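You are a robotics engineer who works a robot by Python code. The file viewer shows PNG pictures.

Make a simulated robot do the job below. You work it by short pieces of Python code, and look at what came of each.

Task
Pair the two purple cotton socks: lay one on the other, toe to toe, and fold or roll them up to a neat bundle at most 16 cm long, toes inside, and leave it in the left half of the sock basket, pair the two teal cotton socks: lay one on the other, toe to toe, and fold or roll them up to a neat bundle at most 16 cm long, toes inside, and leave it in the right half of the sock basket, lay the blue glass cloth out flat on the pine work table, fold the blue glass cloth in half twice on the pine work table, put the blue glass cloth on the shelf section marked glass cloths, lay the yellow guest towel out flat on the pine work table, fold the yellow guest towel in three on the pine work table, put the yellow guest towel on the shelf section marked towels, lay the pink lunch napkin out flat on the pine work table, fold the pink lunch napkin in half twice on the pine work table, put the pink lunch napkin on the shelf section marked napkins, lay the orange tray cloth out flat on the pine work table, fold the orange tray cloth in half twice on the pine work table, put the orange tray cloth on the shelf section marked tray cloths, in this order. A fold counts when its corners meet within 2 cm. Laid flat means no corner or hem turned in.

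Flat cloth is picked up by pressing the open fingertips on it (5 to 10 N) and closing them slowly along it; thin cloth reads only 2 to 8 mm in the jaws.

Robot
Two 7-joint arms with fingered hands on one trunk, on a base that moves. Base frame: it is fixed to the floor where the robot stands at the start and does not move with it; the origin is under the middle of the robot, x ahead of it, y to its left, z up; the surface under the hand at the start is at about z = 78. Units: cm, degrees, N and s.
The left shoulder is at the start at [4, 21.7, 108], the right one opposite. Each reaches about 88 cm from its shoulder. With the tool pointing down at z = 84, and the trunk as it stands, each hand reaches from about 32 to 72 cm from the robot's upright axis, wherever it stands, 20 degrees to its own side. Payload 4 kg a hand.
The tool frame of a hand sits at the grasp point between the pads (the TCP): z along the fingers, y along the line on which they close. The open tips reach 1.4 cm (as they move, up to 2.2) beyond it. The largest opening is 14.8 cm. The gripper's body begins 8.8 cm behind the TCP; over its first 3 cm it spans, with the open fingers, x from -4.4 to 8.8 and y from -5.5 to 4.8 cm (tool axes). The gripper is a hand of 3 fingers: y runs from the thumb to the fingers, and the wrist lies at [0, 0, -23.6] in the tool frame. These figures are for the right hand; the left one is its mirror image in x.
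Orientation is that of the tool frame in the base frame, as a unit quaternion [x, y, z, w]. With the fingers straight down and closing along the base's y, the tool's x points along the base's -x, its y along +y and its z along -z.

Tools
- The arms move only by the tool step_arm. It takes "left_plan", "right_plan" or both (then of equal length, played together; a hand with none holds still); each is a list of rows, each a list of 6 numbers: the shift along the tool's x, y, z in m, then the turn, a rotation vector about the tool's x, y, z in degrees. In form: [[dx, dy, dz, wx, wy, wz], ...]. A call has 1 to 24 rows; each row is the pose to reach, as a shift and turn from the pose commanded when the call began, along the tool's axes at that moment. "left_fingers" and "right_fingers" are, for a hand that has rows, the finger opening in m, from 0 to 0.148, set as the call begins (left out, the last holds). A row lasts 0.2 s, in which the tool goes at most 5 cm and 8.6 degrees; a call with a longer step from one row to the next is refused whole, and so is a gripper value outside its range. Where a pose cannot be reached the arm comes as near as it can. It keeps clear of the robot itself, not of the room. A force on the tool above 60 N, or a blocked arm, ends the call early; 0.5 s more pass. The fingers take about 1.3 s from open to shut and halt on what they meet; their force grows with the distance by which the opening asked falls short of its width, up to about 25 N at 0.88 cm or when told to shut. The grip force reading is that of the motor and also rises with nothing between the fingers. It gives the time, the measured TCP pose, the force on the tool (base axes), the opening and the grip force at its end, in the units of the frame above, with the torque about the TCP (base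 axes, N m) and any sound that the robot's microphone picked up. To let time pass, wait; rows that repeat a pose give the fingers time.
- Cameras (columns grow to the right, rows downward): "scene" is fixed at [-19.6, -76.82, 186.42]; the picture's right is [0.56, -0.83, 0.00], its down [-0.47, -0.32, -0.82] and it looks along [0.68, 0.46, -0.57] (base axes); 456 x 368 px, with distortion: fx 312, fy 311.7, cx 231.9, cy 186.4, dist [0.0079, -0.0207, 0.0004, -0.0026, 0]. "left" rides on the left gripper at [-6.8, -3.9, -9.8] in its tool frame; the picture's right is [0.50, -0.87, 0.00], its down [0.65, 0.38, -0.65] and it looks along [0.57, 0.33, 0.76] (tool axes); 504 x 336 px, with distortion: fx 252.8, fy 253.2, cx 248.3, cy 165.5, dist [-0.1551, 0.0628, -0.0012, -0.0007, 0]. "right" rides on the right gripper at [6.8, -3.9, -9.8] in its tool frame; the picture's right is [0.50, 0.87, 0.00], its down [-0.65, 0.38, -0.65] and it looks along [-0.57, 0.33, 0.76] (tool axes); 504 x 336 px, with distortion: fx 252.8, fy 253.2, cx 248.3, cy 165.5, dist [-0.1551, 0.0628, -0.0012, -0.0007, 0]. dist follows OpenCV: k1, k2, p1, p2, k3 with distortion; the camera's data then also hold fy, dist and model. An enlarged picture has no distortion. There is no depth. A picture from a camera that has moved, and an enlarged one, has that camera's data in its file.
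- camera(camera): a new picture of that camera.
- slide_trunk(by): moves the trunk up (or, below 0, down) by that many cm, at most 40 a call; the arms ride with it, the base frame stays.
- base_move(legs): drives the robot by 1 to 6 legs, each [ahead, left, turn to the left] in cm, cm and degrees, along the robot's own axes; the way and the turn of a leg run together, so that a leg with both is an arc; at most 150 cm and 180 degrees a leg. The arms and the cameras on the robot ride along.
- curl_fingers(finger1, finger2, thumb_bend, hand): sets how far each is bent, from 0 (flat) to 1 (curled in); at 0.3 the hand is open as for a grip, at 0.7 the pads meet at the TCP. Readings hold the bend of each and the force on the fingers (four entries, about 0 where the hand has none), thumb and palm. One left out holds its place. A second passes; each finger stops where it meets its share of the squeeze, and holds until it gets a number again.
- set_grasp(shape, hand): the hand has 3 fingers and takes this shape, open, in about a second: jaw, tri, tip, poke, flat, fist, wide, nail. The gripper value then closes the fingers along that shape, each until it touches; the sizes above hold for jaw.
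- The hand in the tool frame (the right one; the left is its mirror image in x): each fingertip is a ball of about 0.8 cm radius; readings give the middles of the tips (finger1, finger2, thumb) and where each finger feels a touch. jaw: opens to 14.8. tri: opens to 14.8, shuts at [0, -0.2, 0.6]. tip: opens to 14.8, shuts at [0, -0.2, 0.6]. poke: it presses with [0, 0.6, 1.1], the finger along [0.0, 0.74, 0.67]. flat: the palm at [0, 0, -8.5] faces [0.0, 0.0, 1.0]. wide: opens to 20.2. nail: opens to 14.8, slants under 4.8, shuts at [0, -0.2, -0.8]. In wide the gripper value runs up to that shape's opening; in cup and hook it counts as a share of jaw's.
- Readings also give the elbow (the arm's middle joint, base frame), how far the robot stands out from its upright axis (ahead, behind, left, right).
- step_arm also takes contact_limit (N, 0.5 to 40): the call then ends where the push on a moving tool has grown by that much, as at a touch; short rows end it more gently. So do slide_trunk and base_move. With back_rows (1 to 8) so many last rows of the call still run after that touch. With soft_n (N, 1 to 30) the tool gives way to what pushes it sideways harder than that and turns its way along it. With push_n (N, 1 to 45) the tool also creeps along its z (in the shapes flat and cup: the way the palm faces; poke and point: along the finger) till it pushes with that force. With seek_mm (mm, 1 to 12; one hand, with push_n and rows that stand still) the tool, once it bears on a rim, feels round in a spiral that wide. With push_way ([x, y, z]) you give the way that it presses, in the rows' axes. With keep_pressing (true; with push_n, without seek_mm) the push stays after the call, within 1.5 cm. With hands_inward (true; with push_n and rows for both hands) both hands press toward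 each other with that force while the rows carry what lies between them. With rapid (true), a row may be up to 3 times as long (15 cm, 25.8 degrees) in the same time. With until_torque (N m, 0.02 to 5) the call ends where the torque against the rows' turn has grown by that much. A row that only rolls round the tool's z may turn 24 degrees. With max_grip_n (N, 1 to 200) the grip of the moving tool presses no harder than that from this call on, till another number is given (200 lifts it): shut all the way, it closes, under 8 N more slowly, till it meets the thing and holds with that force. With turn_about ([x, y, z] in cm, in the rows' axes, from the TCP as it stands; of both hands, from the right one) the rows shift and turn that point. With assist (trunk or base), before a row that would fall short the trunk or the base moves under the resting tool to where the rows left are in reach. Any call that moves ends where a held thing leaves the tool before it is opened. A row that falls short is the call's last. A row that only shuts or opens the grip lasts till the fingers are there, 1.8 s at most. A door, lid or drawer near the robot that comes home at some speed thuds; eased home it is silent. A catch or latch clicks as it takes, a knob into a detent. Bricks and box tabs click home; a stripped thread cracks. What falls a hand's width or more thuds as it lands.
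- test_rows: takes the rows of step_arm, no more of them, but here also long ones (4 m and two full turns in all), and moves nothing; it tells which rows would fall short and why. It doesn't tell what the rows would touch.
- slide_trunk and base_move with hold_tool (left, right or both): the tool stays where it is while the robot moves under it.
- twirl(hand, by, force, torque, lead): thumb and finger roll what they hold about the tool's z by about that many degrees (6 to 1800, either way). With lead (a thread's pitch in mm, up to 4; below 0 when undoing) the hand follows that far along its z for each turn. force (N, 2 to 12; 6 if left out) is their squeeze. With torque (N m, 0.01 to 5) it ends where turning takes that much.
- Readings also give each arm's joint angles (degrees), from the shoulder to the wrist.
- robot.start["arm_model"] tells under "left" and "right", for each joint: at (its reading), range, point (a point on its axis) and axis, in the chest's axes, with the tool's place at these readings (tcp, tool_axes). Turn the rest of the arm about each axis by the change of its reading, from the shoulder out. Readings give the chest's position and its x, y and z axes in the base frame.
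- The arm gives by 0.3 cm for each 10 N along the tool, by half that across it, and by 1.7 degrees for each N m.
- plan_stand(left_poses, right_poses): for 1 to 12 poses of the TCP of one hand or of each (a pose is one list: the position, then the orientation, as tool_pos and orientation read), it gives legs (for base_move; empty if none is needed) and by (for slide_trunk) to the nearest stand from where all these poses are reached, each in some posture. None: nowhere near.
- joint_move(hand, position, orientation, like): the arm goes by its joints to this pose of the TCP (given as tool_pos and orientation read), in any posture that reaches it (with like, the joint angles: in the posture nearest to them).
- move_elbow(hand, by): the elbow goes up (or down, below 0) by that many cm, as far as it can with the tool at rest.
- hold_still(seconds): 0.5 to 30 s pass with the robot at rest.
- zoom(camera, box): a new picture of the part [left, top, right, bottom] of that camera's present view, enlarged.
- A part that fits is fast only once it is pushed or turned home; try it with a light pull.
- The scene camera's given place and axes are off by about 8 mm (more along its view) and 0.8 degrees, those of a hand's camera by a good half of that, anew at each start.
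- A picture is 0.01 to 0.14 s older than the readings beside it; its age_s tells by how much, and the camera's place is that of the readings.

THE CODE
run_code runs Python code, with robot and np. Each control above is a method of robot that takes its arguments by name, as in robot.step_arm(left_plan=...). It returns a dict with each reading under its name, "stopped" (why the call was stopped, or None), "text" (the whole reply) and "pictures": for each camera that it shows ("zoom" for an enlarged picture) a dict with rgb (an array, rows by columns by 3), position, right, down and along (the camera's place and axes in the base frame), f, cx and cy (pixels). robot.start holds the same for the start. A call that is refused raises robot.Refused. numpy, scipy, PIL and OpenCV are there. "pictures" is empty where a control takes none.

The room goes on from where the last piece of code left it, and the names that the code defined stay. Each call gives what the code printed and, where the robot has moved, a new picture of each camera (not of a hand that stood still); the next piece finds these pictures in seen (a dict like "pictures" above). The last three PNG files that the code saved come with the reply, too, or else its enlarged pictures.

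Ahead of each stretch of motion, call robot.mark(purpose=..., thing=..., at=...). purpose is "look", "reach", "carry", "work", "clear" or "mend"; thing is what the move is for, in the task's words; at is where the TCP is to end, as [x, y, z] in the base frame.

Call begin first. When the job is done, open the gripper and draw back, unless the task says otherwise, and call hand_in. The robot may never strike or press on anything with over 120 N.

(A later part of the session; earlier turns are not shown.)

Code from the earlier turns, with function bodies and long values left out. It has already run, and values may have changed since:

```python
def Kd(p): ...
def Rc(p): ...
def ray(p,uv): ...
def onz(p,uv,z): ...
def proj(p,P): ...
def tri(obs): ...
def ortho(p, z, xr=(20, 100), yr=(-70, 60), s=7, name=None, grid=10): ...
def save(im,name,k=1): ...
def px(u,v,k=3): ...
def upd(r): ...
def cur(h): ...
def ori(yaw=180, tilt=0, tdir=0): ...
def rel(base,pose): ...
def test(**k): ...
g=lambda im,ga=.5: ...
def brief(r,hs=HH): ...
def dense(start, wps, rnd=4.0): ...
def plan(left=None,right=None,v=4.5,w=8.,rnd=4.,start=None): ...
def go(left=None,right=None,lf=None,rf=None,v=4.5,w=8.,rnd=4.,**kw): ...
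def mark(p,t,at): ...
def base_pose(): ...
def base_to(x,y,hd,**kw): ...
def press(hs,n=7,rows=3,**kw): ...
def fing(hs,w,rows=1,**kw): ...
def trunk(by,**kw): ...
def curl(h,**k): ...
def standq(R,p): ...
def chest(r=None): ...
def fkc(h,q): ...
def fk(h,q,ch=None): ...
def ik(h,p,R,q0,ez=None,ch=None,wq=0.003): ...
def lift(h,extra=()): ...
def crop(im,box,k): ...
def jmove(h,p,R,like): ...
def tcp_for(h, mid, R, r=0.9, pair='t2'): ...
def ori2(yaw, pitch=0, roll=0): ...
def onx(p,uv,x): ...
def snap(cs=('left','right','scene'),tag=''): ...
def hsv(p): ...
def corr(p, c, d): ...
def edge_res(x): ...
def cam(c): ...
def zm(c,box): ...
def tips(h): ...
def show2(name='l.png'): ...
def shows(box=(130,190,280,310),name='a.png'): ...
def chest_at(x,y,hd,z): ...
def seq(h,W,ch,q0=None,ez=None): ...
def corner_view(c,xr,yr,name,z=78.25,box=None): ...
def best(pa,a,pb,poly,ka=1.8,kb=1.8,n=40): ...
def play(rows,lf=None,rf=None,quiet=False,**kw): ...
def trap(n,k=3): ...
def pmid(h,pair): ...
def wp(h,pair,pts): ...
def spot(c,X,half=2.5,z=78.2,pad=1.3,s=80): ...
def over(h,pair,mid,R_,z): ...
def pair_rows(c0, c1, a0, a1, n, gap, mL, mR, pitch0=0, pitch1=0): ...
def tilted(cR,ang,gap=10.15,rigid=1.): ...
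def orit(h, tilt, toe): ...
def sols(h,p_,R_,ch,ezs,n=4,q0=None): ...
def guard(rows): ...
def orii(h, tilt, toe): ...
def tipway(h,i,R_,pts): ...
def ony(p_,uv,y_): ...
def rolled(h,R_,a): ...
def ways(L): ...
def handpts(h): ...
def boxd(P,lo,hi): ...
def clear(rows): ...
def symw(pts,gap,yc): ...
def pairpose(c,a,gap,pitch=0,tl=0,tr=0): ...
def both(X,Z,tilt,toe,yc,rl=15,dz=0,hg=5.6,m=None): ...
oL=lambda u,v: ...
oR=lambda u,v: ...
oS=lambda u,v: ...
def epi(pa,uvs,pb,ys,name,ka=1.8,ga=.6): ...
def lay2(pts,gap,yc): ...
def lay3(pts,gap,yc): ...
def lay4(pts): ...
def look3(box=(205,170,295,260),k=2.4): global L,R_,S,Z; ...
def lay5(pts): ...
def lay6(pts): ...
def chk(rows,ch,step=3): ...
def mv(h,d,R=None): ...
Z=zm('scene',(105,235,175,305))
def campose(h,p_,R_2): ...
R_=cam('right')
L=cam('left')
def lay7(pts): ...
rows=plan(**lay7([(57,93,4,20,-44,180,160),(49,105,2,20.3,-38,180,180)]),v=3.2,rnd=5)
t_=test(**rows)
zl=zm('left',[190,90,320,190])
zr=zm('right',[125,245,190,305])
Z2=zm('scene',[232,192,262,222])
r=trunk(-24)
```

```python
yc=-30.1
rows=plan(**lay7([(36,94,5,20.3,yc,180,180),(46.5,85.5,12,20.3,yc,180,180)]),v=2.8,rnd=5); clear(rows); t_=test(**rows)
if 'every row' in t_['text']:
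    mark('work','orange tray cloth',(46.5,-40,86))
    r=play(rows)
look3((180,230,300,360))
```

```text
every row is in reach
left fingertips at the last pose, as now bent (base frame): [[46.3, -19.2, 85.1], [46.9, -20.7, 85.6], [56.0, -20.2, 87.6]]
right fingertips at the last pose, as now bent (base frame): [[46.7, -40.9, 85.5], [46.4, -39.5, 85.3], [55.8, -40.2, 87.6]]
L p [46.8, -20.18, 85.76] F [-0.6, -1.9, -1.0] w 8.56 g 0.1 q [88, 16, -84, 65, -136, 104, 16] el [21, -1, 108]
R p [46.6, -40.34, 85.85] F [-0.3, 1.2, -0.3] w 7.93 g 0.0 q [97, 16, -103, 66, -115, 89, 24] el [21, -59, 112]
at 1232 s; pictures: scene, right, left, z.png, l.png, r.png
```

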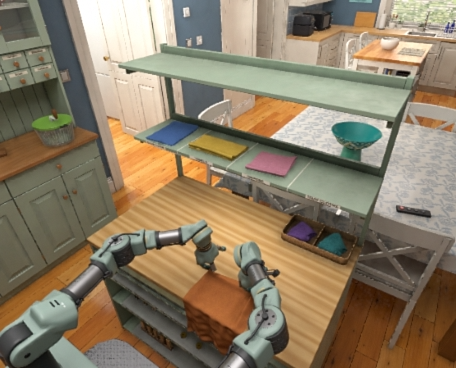

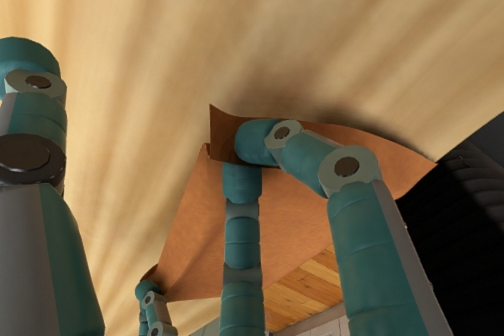

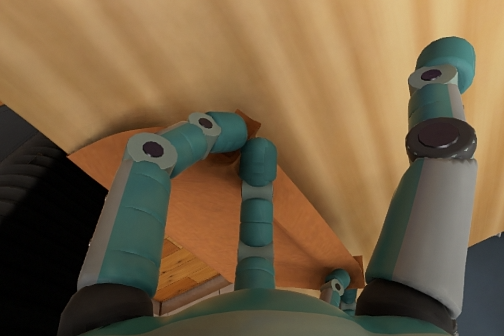

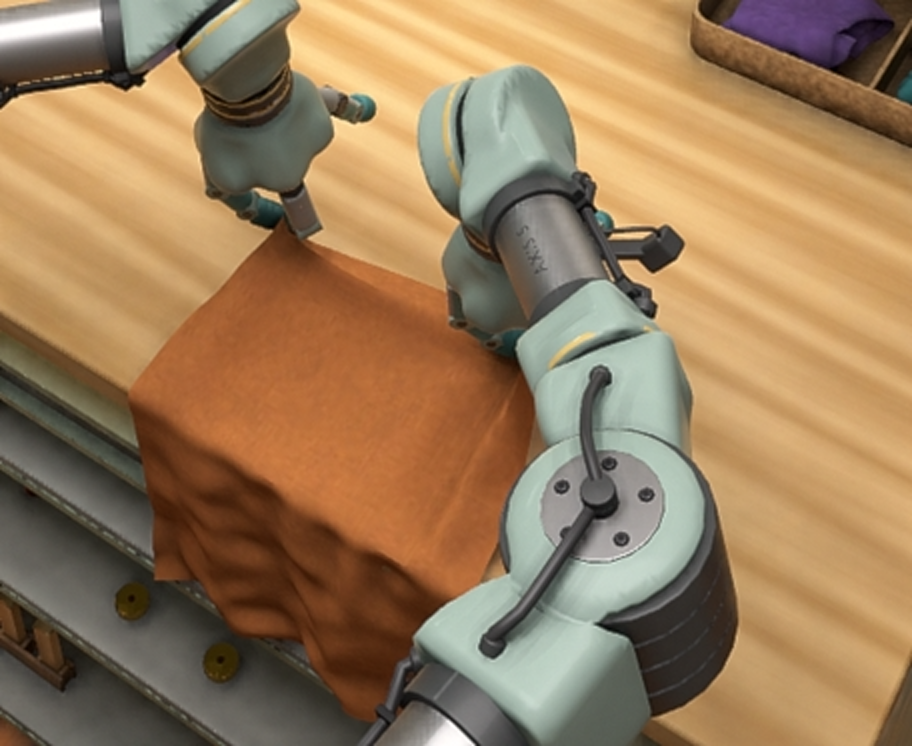

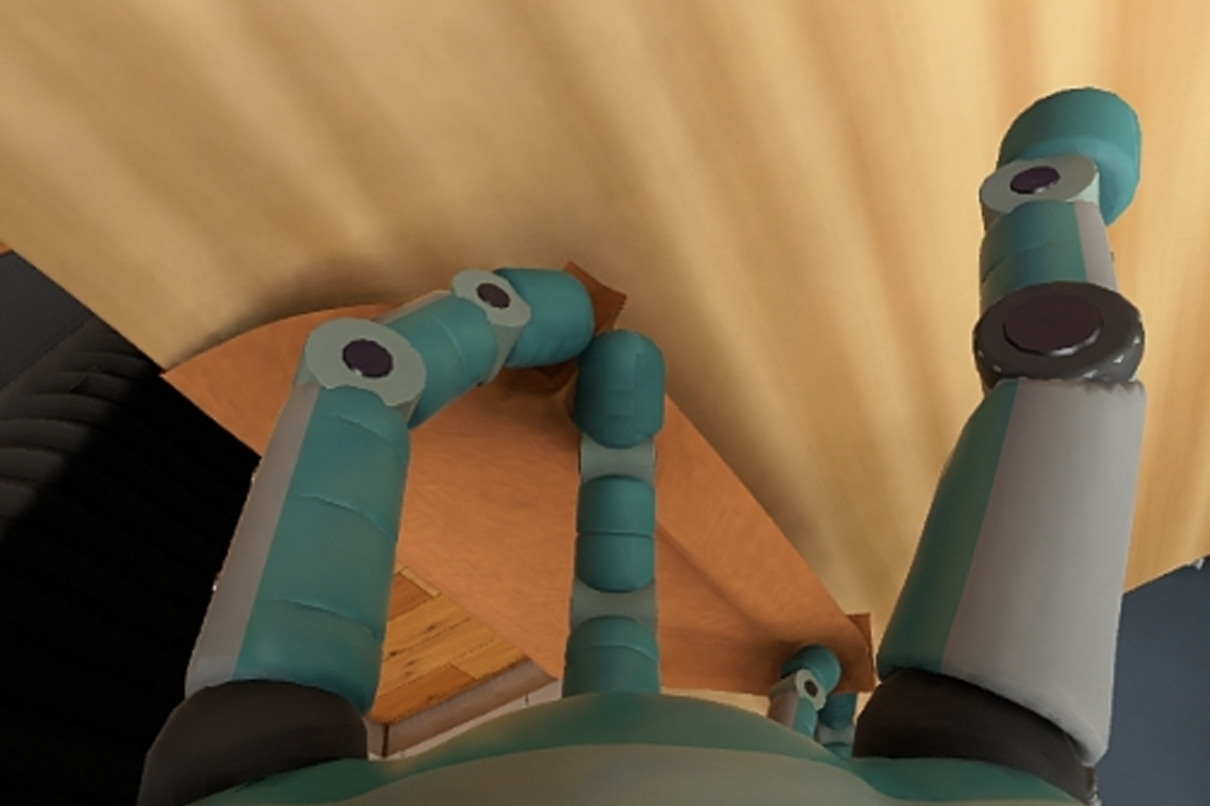

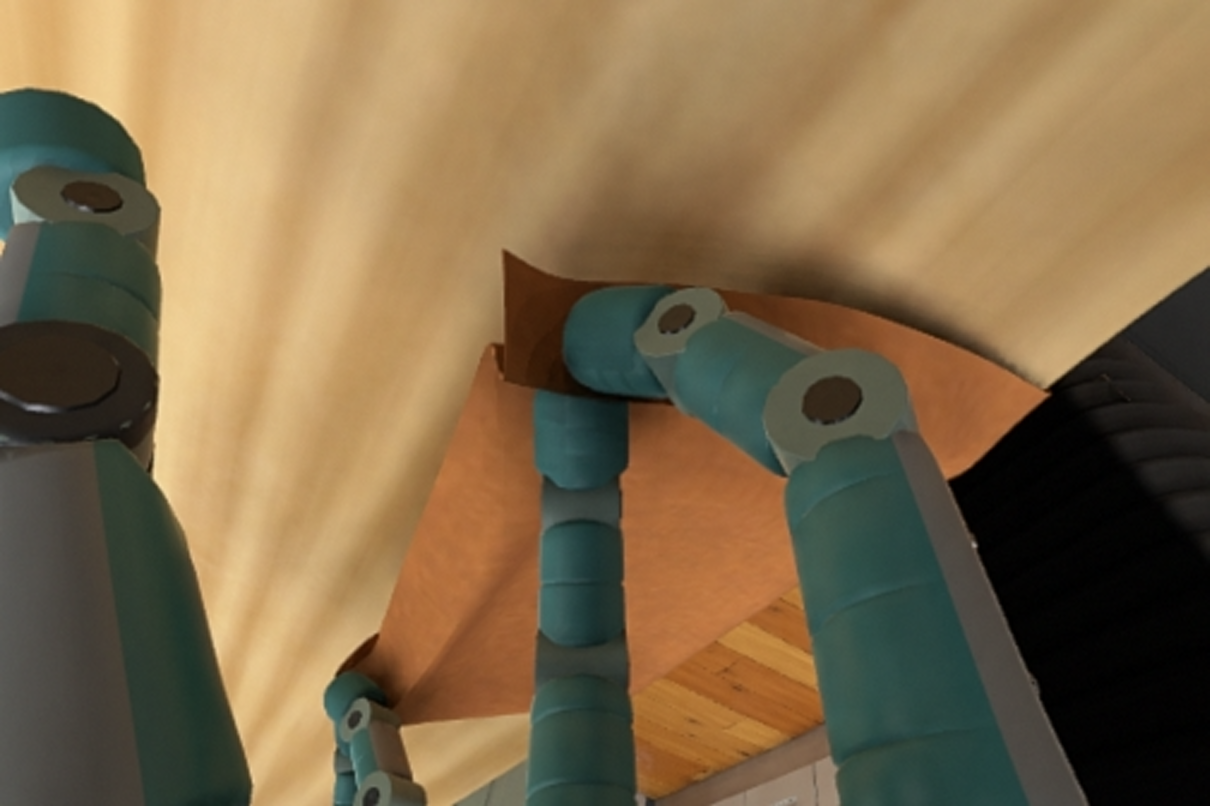

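```python
mark('work','orange tray cloth',(68,-40,86))
r=base_to(2.4,-29.7,0); brief(r)
look3((190,220,320,350))
save(np.hstack([ortho(p,78.3,(28,76),(-50,-10),14,grid=5)[0] for p in (L,R_,Z)]),'r.png')
```

```text
base [2.7, -30.14, 0.1] None
L p [68.48, -20.47, 85.72] F [0.5, 0.0, -0.4] w 8.6 g 0.1 q [88, 16, -84, 65, -136, 104, 16] el [43, -2, 108]
R p [68.32, -40.54, 85.77] F [0.0, 2.1, -1.7] w 7.93 g 0.0 q [97, 16, -103, 66, -115, 89, 24] el [42, -59, 112]
at 1235 s; pictures: scene, right, left, z.png, l.png, r.png
```

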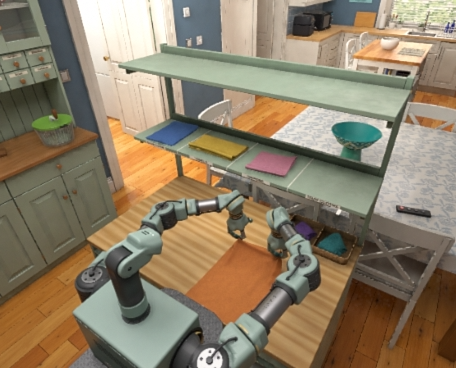

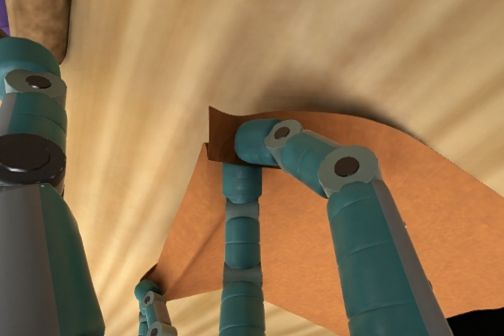

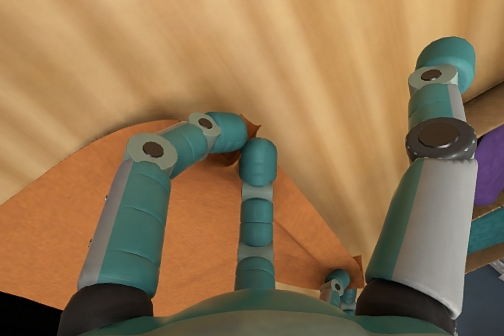

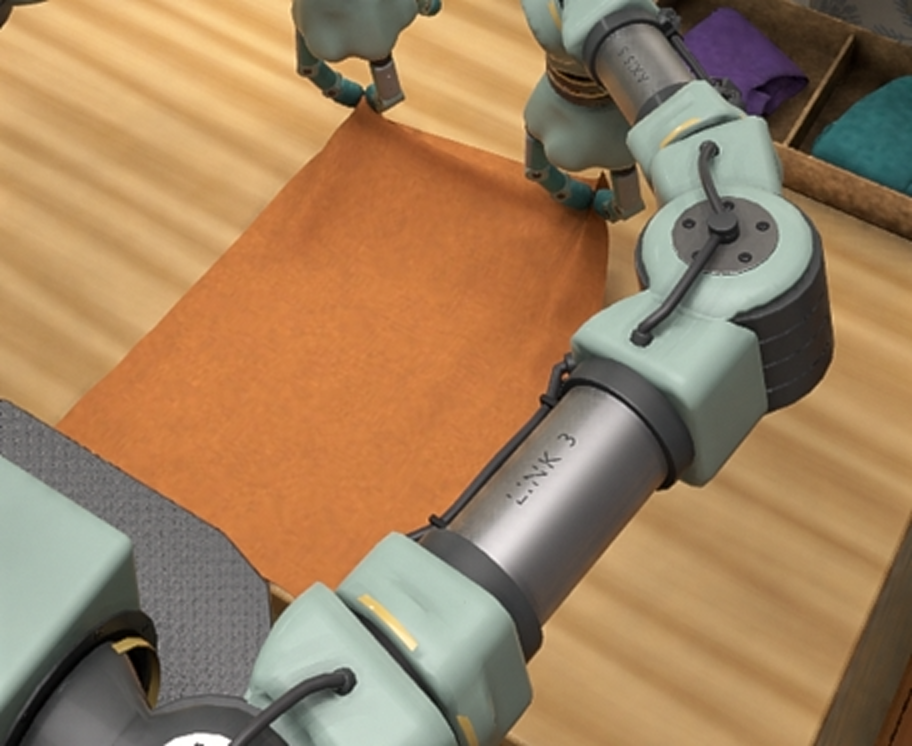

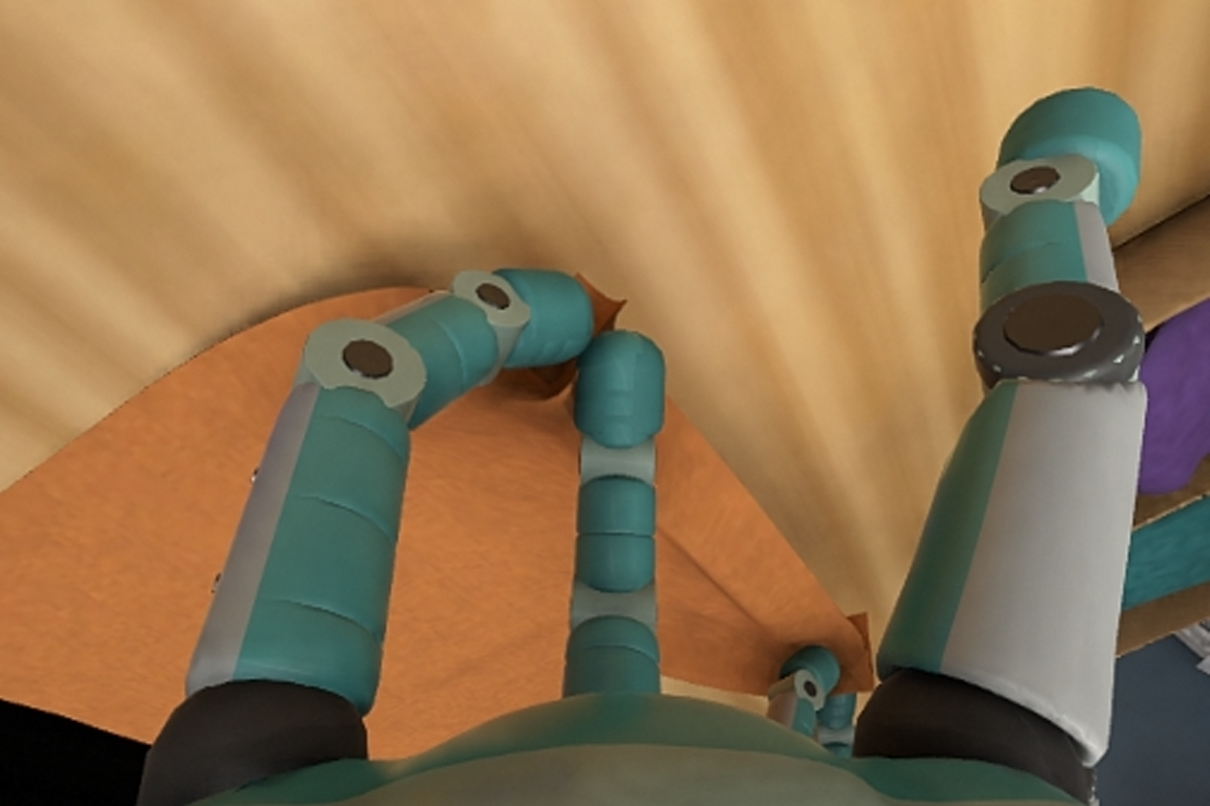

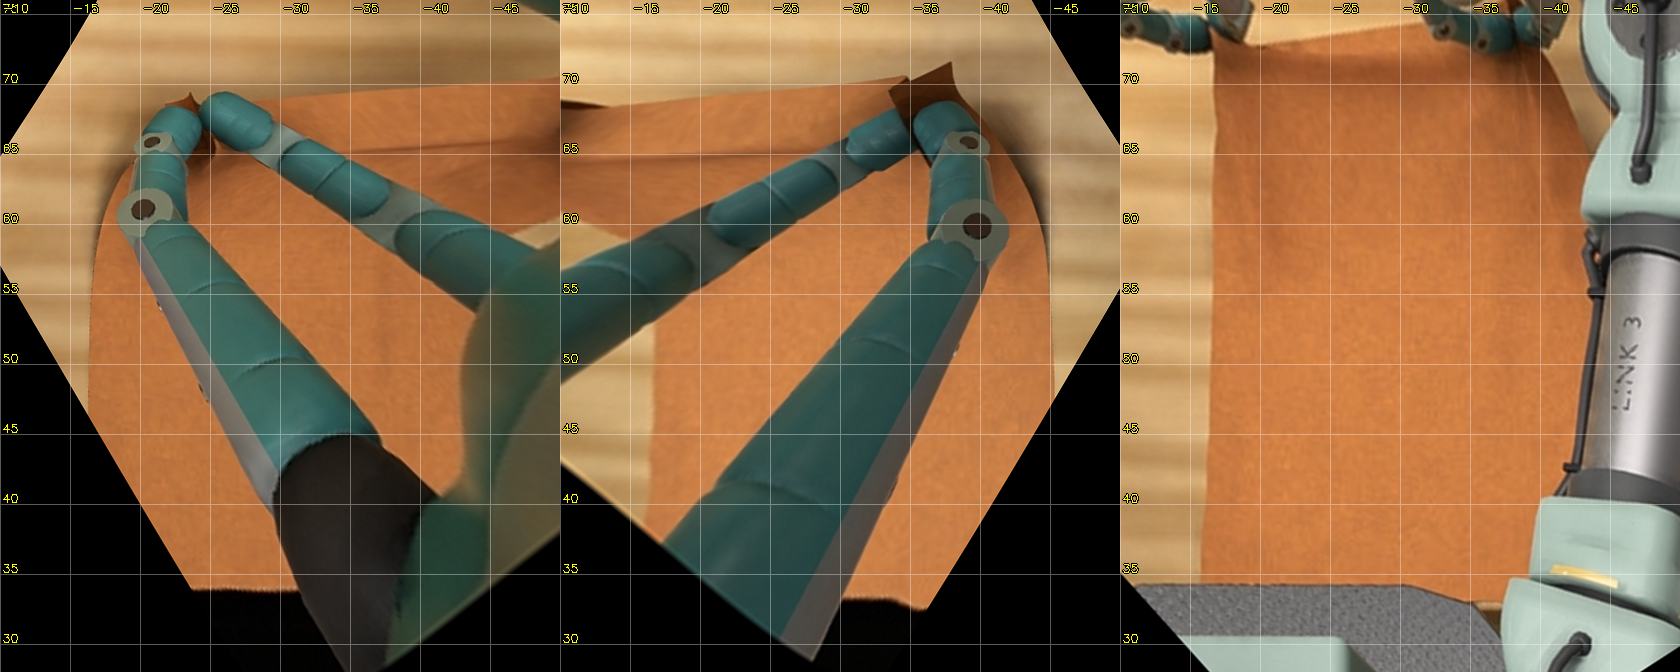

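```python
zl=zm('left',[200,90,300,180]); save(g(zl['rgb'],.6),'a.png',1.8)
zr=zm('right',[125,245,190,305]); save(g(zr['rgb'],.6),'b.png',1.5)
Z2=zm('scene',[226,222,256,252]); save(g(Z2['rgb'],.7),'c.png',1.5)
print(tips('left').round(1),tips('right').round(1))
print('right corner',tri([(R_,(209.5,106)),(L,px(866,614,2.4))]))
```

```text
[[ 68.  -19.6  85.1]
 [ 68.6 -21.   85.6]
 [ 77.7 -20.6  87.5]] [[ 68.3 -41.2  85.5]
 [ 68.1 -39.8  85.2]
 [ 77.5 -40.6  87.6]]
right corner (array([ 71.17, -40.58,  83.39]), [0.13188096010985903, 0.13188096010983927])
at 1235 s; pictures: a.png, b.png, c.png
```

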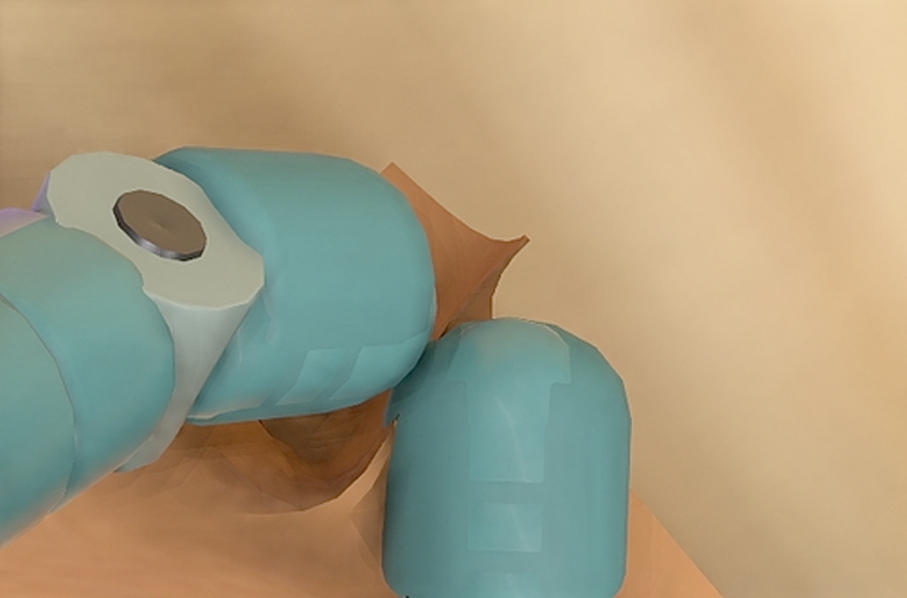

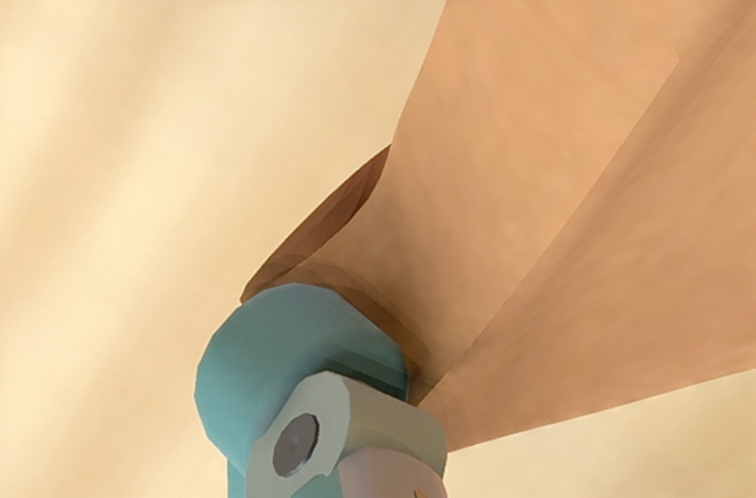

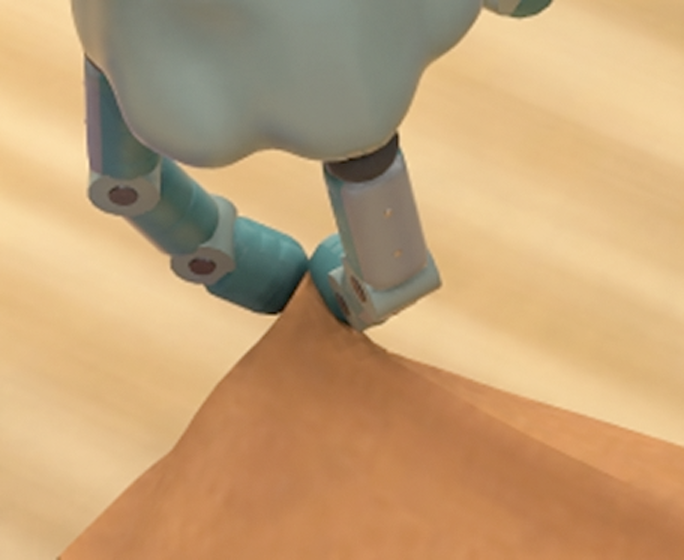

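```python
Wl=wp('left','12',[((70,-20.3,82.2),ori2(180,13,10)),((70.9,-21.2,80.9),ori2(180,14,15)),((71.3,-22.4,79.9),ori2(180,14,15))])
Wr=wp('right','12',[((69.8,-40.4,84.2),ori2(180,13,4)),((70.6,-41.2,83.6),ori2(180,14,6)),((71.0,-42.3,83.2),ori2(180,14,6))])
rows=plan(left=Wl,right=Wr,v=1.4,w=5,rnd=1); clear(rows); t_=test(**rows)
if 'every row' in t_['text']:
    mark('work','orange tray cloth',(71.3,-22.4,80.3))
    r=play(rows)
    zl=zm('left',[150,50,330,200]); save(g(zl['rgb'],.6),'a.png',1.8)
    Z2=zm('scene',[222,222,292,282]); save(g(Z2['rgb'],.7),'c.png',1.8)
```

```text
left table [5.5, 4.4, 3.2, 2.2, 1.3, 0.9]
right table [6.1, 5.7, 5.3, 4.8, 4.4, 4.2]
every row is in reach
left fingertips at the last pose, as now bent (base frame): [[70.9, -21.6, 79.9], [71.6, -23.1, 80.0], [80.6, -22.6, 82.5]]
right fingertips at the last pose, as now bent (base frame): [[71.1, -43.1, 83.3], [70.8, -41.7, 83.3], [80.2, -42.4, 85.9]]
L p [71.46, -22.71, 80.32] F [0.7, -0.5, 0.4] w 8.56 g 0.1 q [86, -2, -94, 40, -142, 102, 14] el [43, -13, 105]
R p [71.09, -42.3, 83.68] F [0.0, 0.7, 0.0] w 7.91 g 0.0 q [93, 19, -99, 61, -113, 82, 18] el [42, -61, 109]
at 1237 s; pictures: scene, right, left, a.png, c.png
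```

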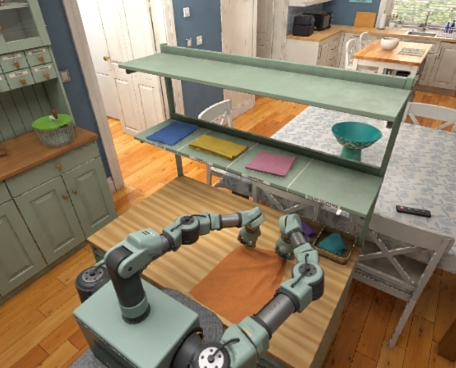

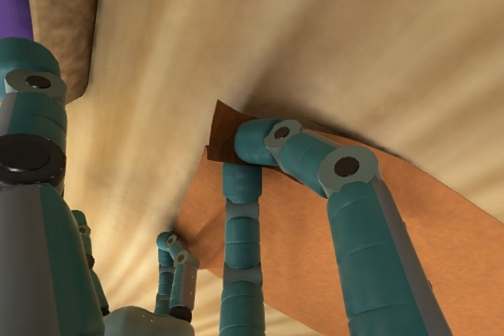

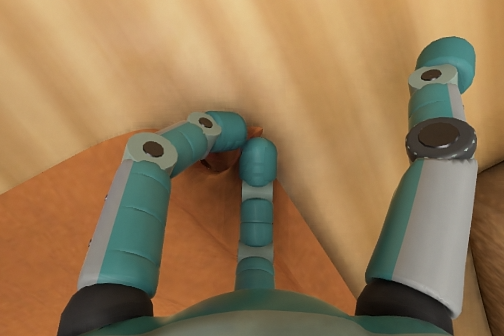

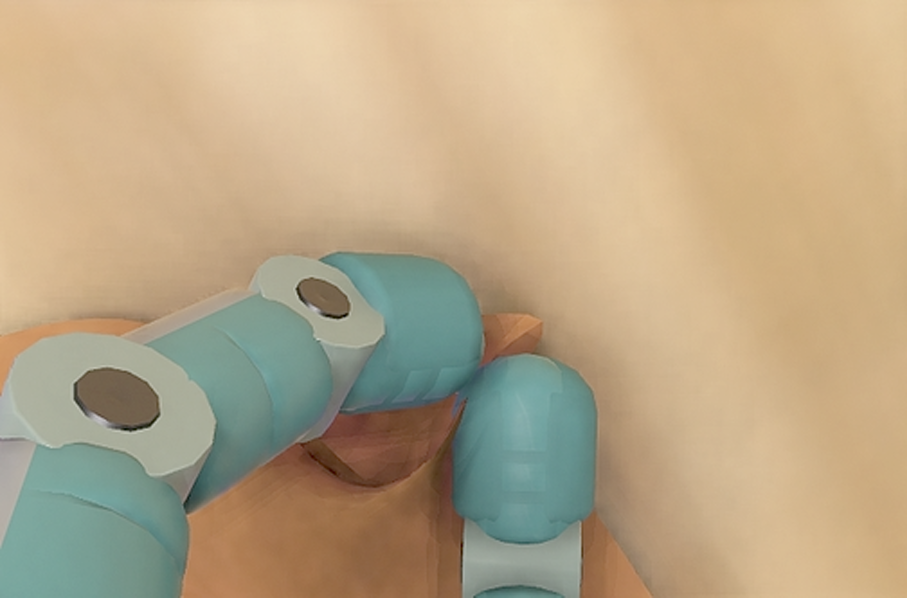

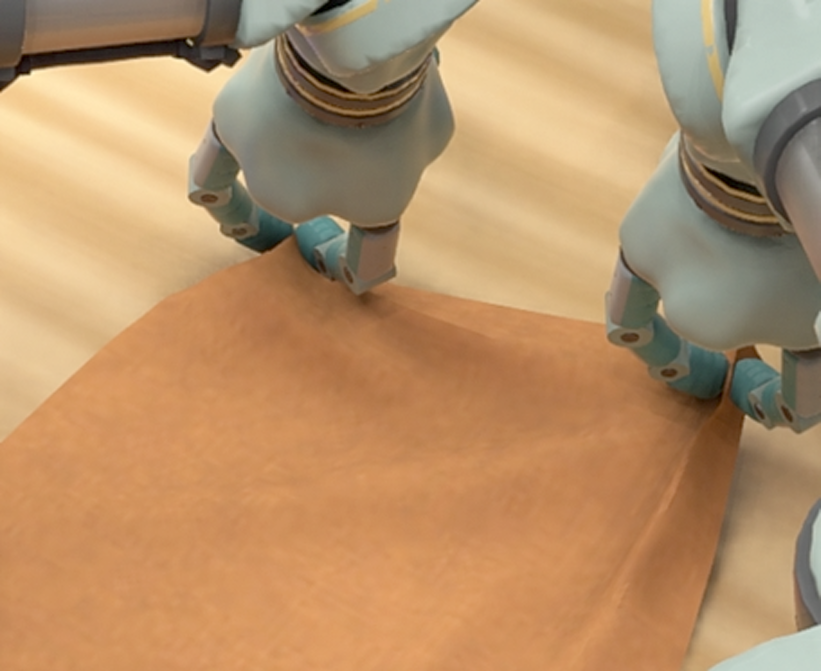

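```python
Wl=wp('left','12',[((71.0,-21.5,82),ori2(180,14,16)),((70.8,-20.0,84.0),ori2(180,14,20))])
Wr=wp('right','12',[((70.9,-41.3,83.6),ori2(180,14,8)),((70.7,-39.9,83.8),ori2(180,14,10))])
rows=plan(left=Wl,right=Wr,v=1.6,w=5,rnd=1); clear(rows); t_=test(**rows)
if 'every row' in t_['text']:
    mark('mend','orange tray cloth',(70.8,-20,84.3))
    r=play(rows)
    zl=zm('left',[150,50,330,200]); save(g(zl['rgb'],.6),'a.png',1.8)
    zr=zm('right',[130,205,210,275]); save(g(zr['rgb'],.6),'b.png',1.5)
    Z2=zm('scene',[222,222,292,282]); save(g(Z2['rgb'],.7),'c.png',1.8)
```

```text
left table [1.9, 3.2, 4.5, 5.1]
right table [4.4, 4.7, 4.8, 4.9]
every row is in reach
left fingertips at the last pose, as now bent (base frame): [[70.5, -19.1, 84.0], [71.2, -20.7, 83.9], [80.1, -20.2, 86.5]]
right fingertips at the last pose, as now bent (base frame): [[70.8, -40.7, 83.8], [70.5, -39.3, 83.9], [79.9, -40.1, 86.4]]
L p [71.06, -20.36, 84.29] F [-0.2, -0.1, -0.6] w 8.56 g 0.2 q [91, 1, -98, 45, -143, 108, 14] el [43, -11, 108]
R p [70.66, -40.09, 84.24] F [-0.6, 1.1, -0.5] w 7.91 g 0.0 q [92, 19, -97, 62, -111, 81, 19] el [42, -61, 109]
at 1239 s; pictures: scene, right, left, a.png, b.png, c.png
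```

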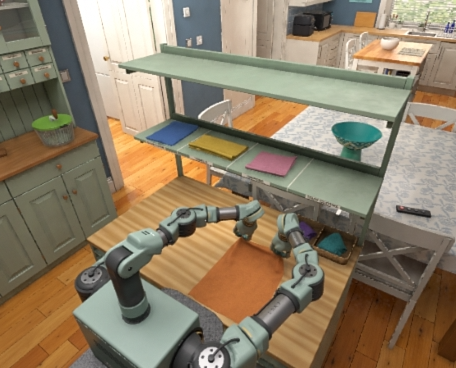

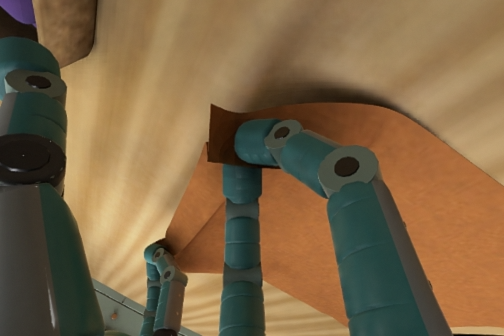

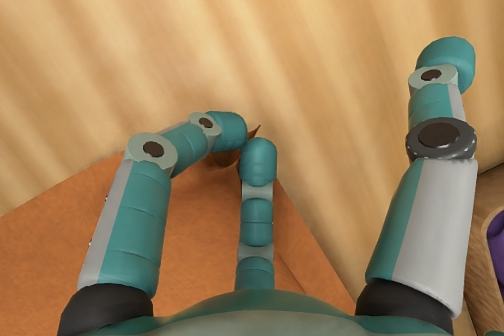

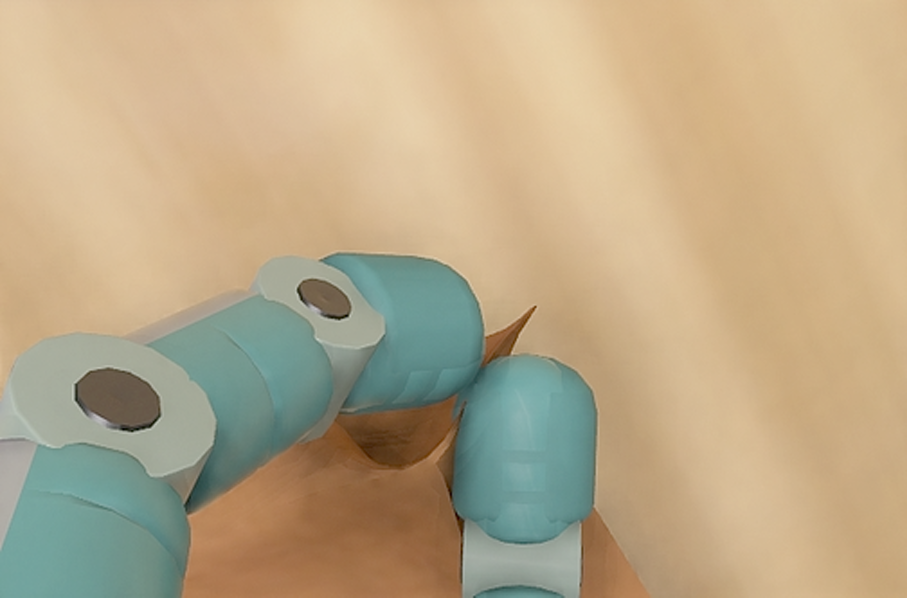

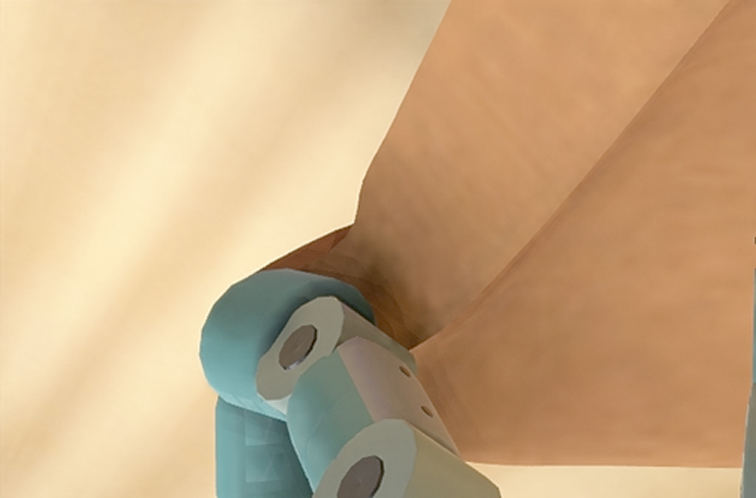

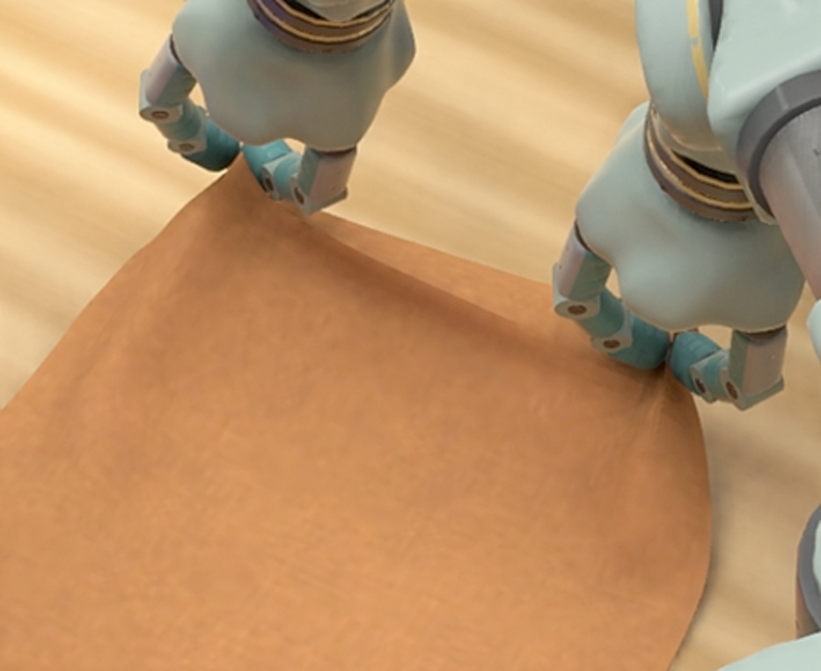

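```python
mark('clear','orange tray cloth',cur('left')[0])
curl('left',finger1=.5,finger2=.6)
L=cam('left'); save(L['rgb'],'l.png',2.4)
Z2=zm('scene',[212,222,292,292]); save(g(Z2['rgb'],.7),'c.png',1.8)
```

```text
left bend [0.55, 0.6, 0.27] tips [[-3.13, 1.75, 0.66], [2.17, 1.27, 0.62], [0.05, -9.42, 0.14]] w 10.1 g 0.1 ff [0.0, 0.0, 0.1, 0.1, 0.0, 0.1] F [1.0, -0.8, -0.3] None
at 1241 s; pictures: scene, left, l.png, c.png
```

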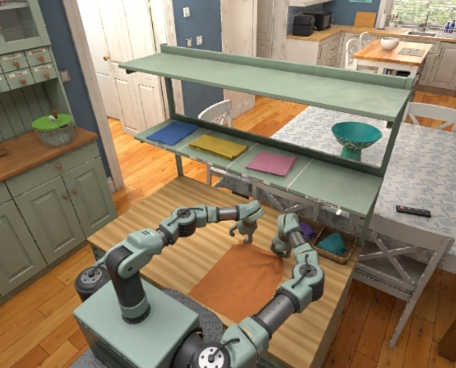

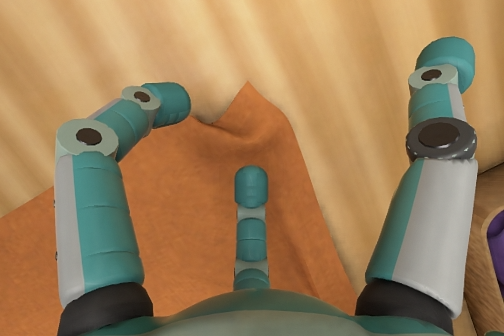

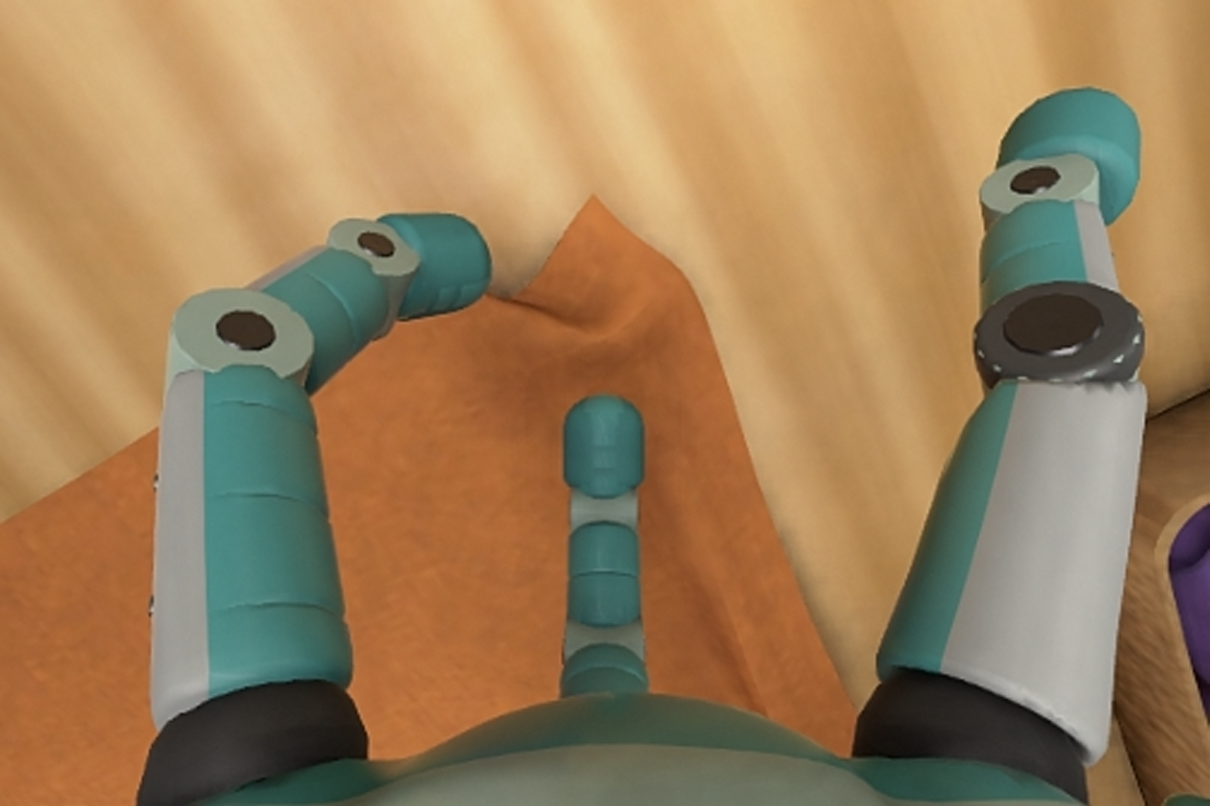

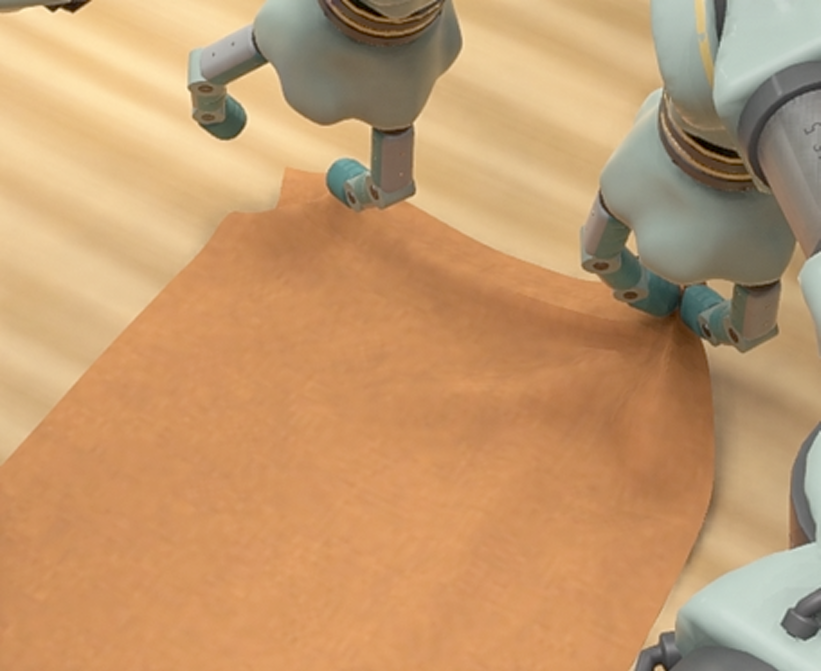

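```python
Wr=wp('right','12',[((71.2,-40.8,83.2),ori2(180,14,-12))])
Wl=[(np.array([71,-17.5,85.]),ori2(180,12,0))]
rows=plan(left=Wl,right=Wr,v=1.6,w=6,rnd=1); clear(rows); t_=test(**rows)
if 'every row' in t_['text']:
    mark('clear','orange tray cloth',Wr[-1][0])
    r=play(rows)
    curl('right',finger1=.5,finger2=.6)
L=cam('left'); R_=cam('right'); Z=zm('scene',(190,220,320,350))
save(np.hstack([ortho(p,78.3,(30,78),(-52,-10),14,grid=5)[0] for p in (L,R_,Z)]),'o.png'); save(R_['rgb'],'r.png',2.4); save(L['rgb'],'l.png',2.4)
```

```text
left table [4.0, 4.3, 4.7, 5.1, 5.1]
right table [4.8, 4.6, 4.3, 4.1, 4.0]
every row is in reach
left fingertips at the last pose, as now bent (base frame): [[68.9, -13.6, 83.9], [69.8, -19.7, 84.1], [80.2, -17.4, 86.8]]
right fingertips at the last pose, as now bent (base frame): [[71.4, -41.4, 83.4], [71.2, -40.1, 83.0], [80.5, -40.7, 85.7]]
L p [70.92, -17.45, 85.0] F [0.1, -0.2, 0.2] w 10.77 g 0.0 q [89, 16, -87, 57, -130, 99, 11] el [42, -2, 108]
R p [71.27, -40.74, 83.4] F [-0.7, 0.6, 0.3] w 7.91 g 0.0 q [96, 5, -110, 50, -119, 92, 21] el [43, -52, 111]
right bend [0.57, 0.6, 0.29] tips [[2.78, 1.59, 0.56], [-2.28, 1.28, 0.57], [-0.02, -9.38, 0.12]] w 9.84 g 0.2 ff [0.1, 0.0, 0.1, 0.0, 0.1, 0.0] F [0.8, -0.4, 0.6] None
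at 1245 s; pictures: scene, right, left, o.png, r.png, l.png
```

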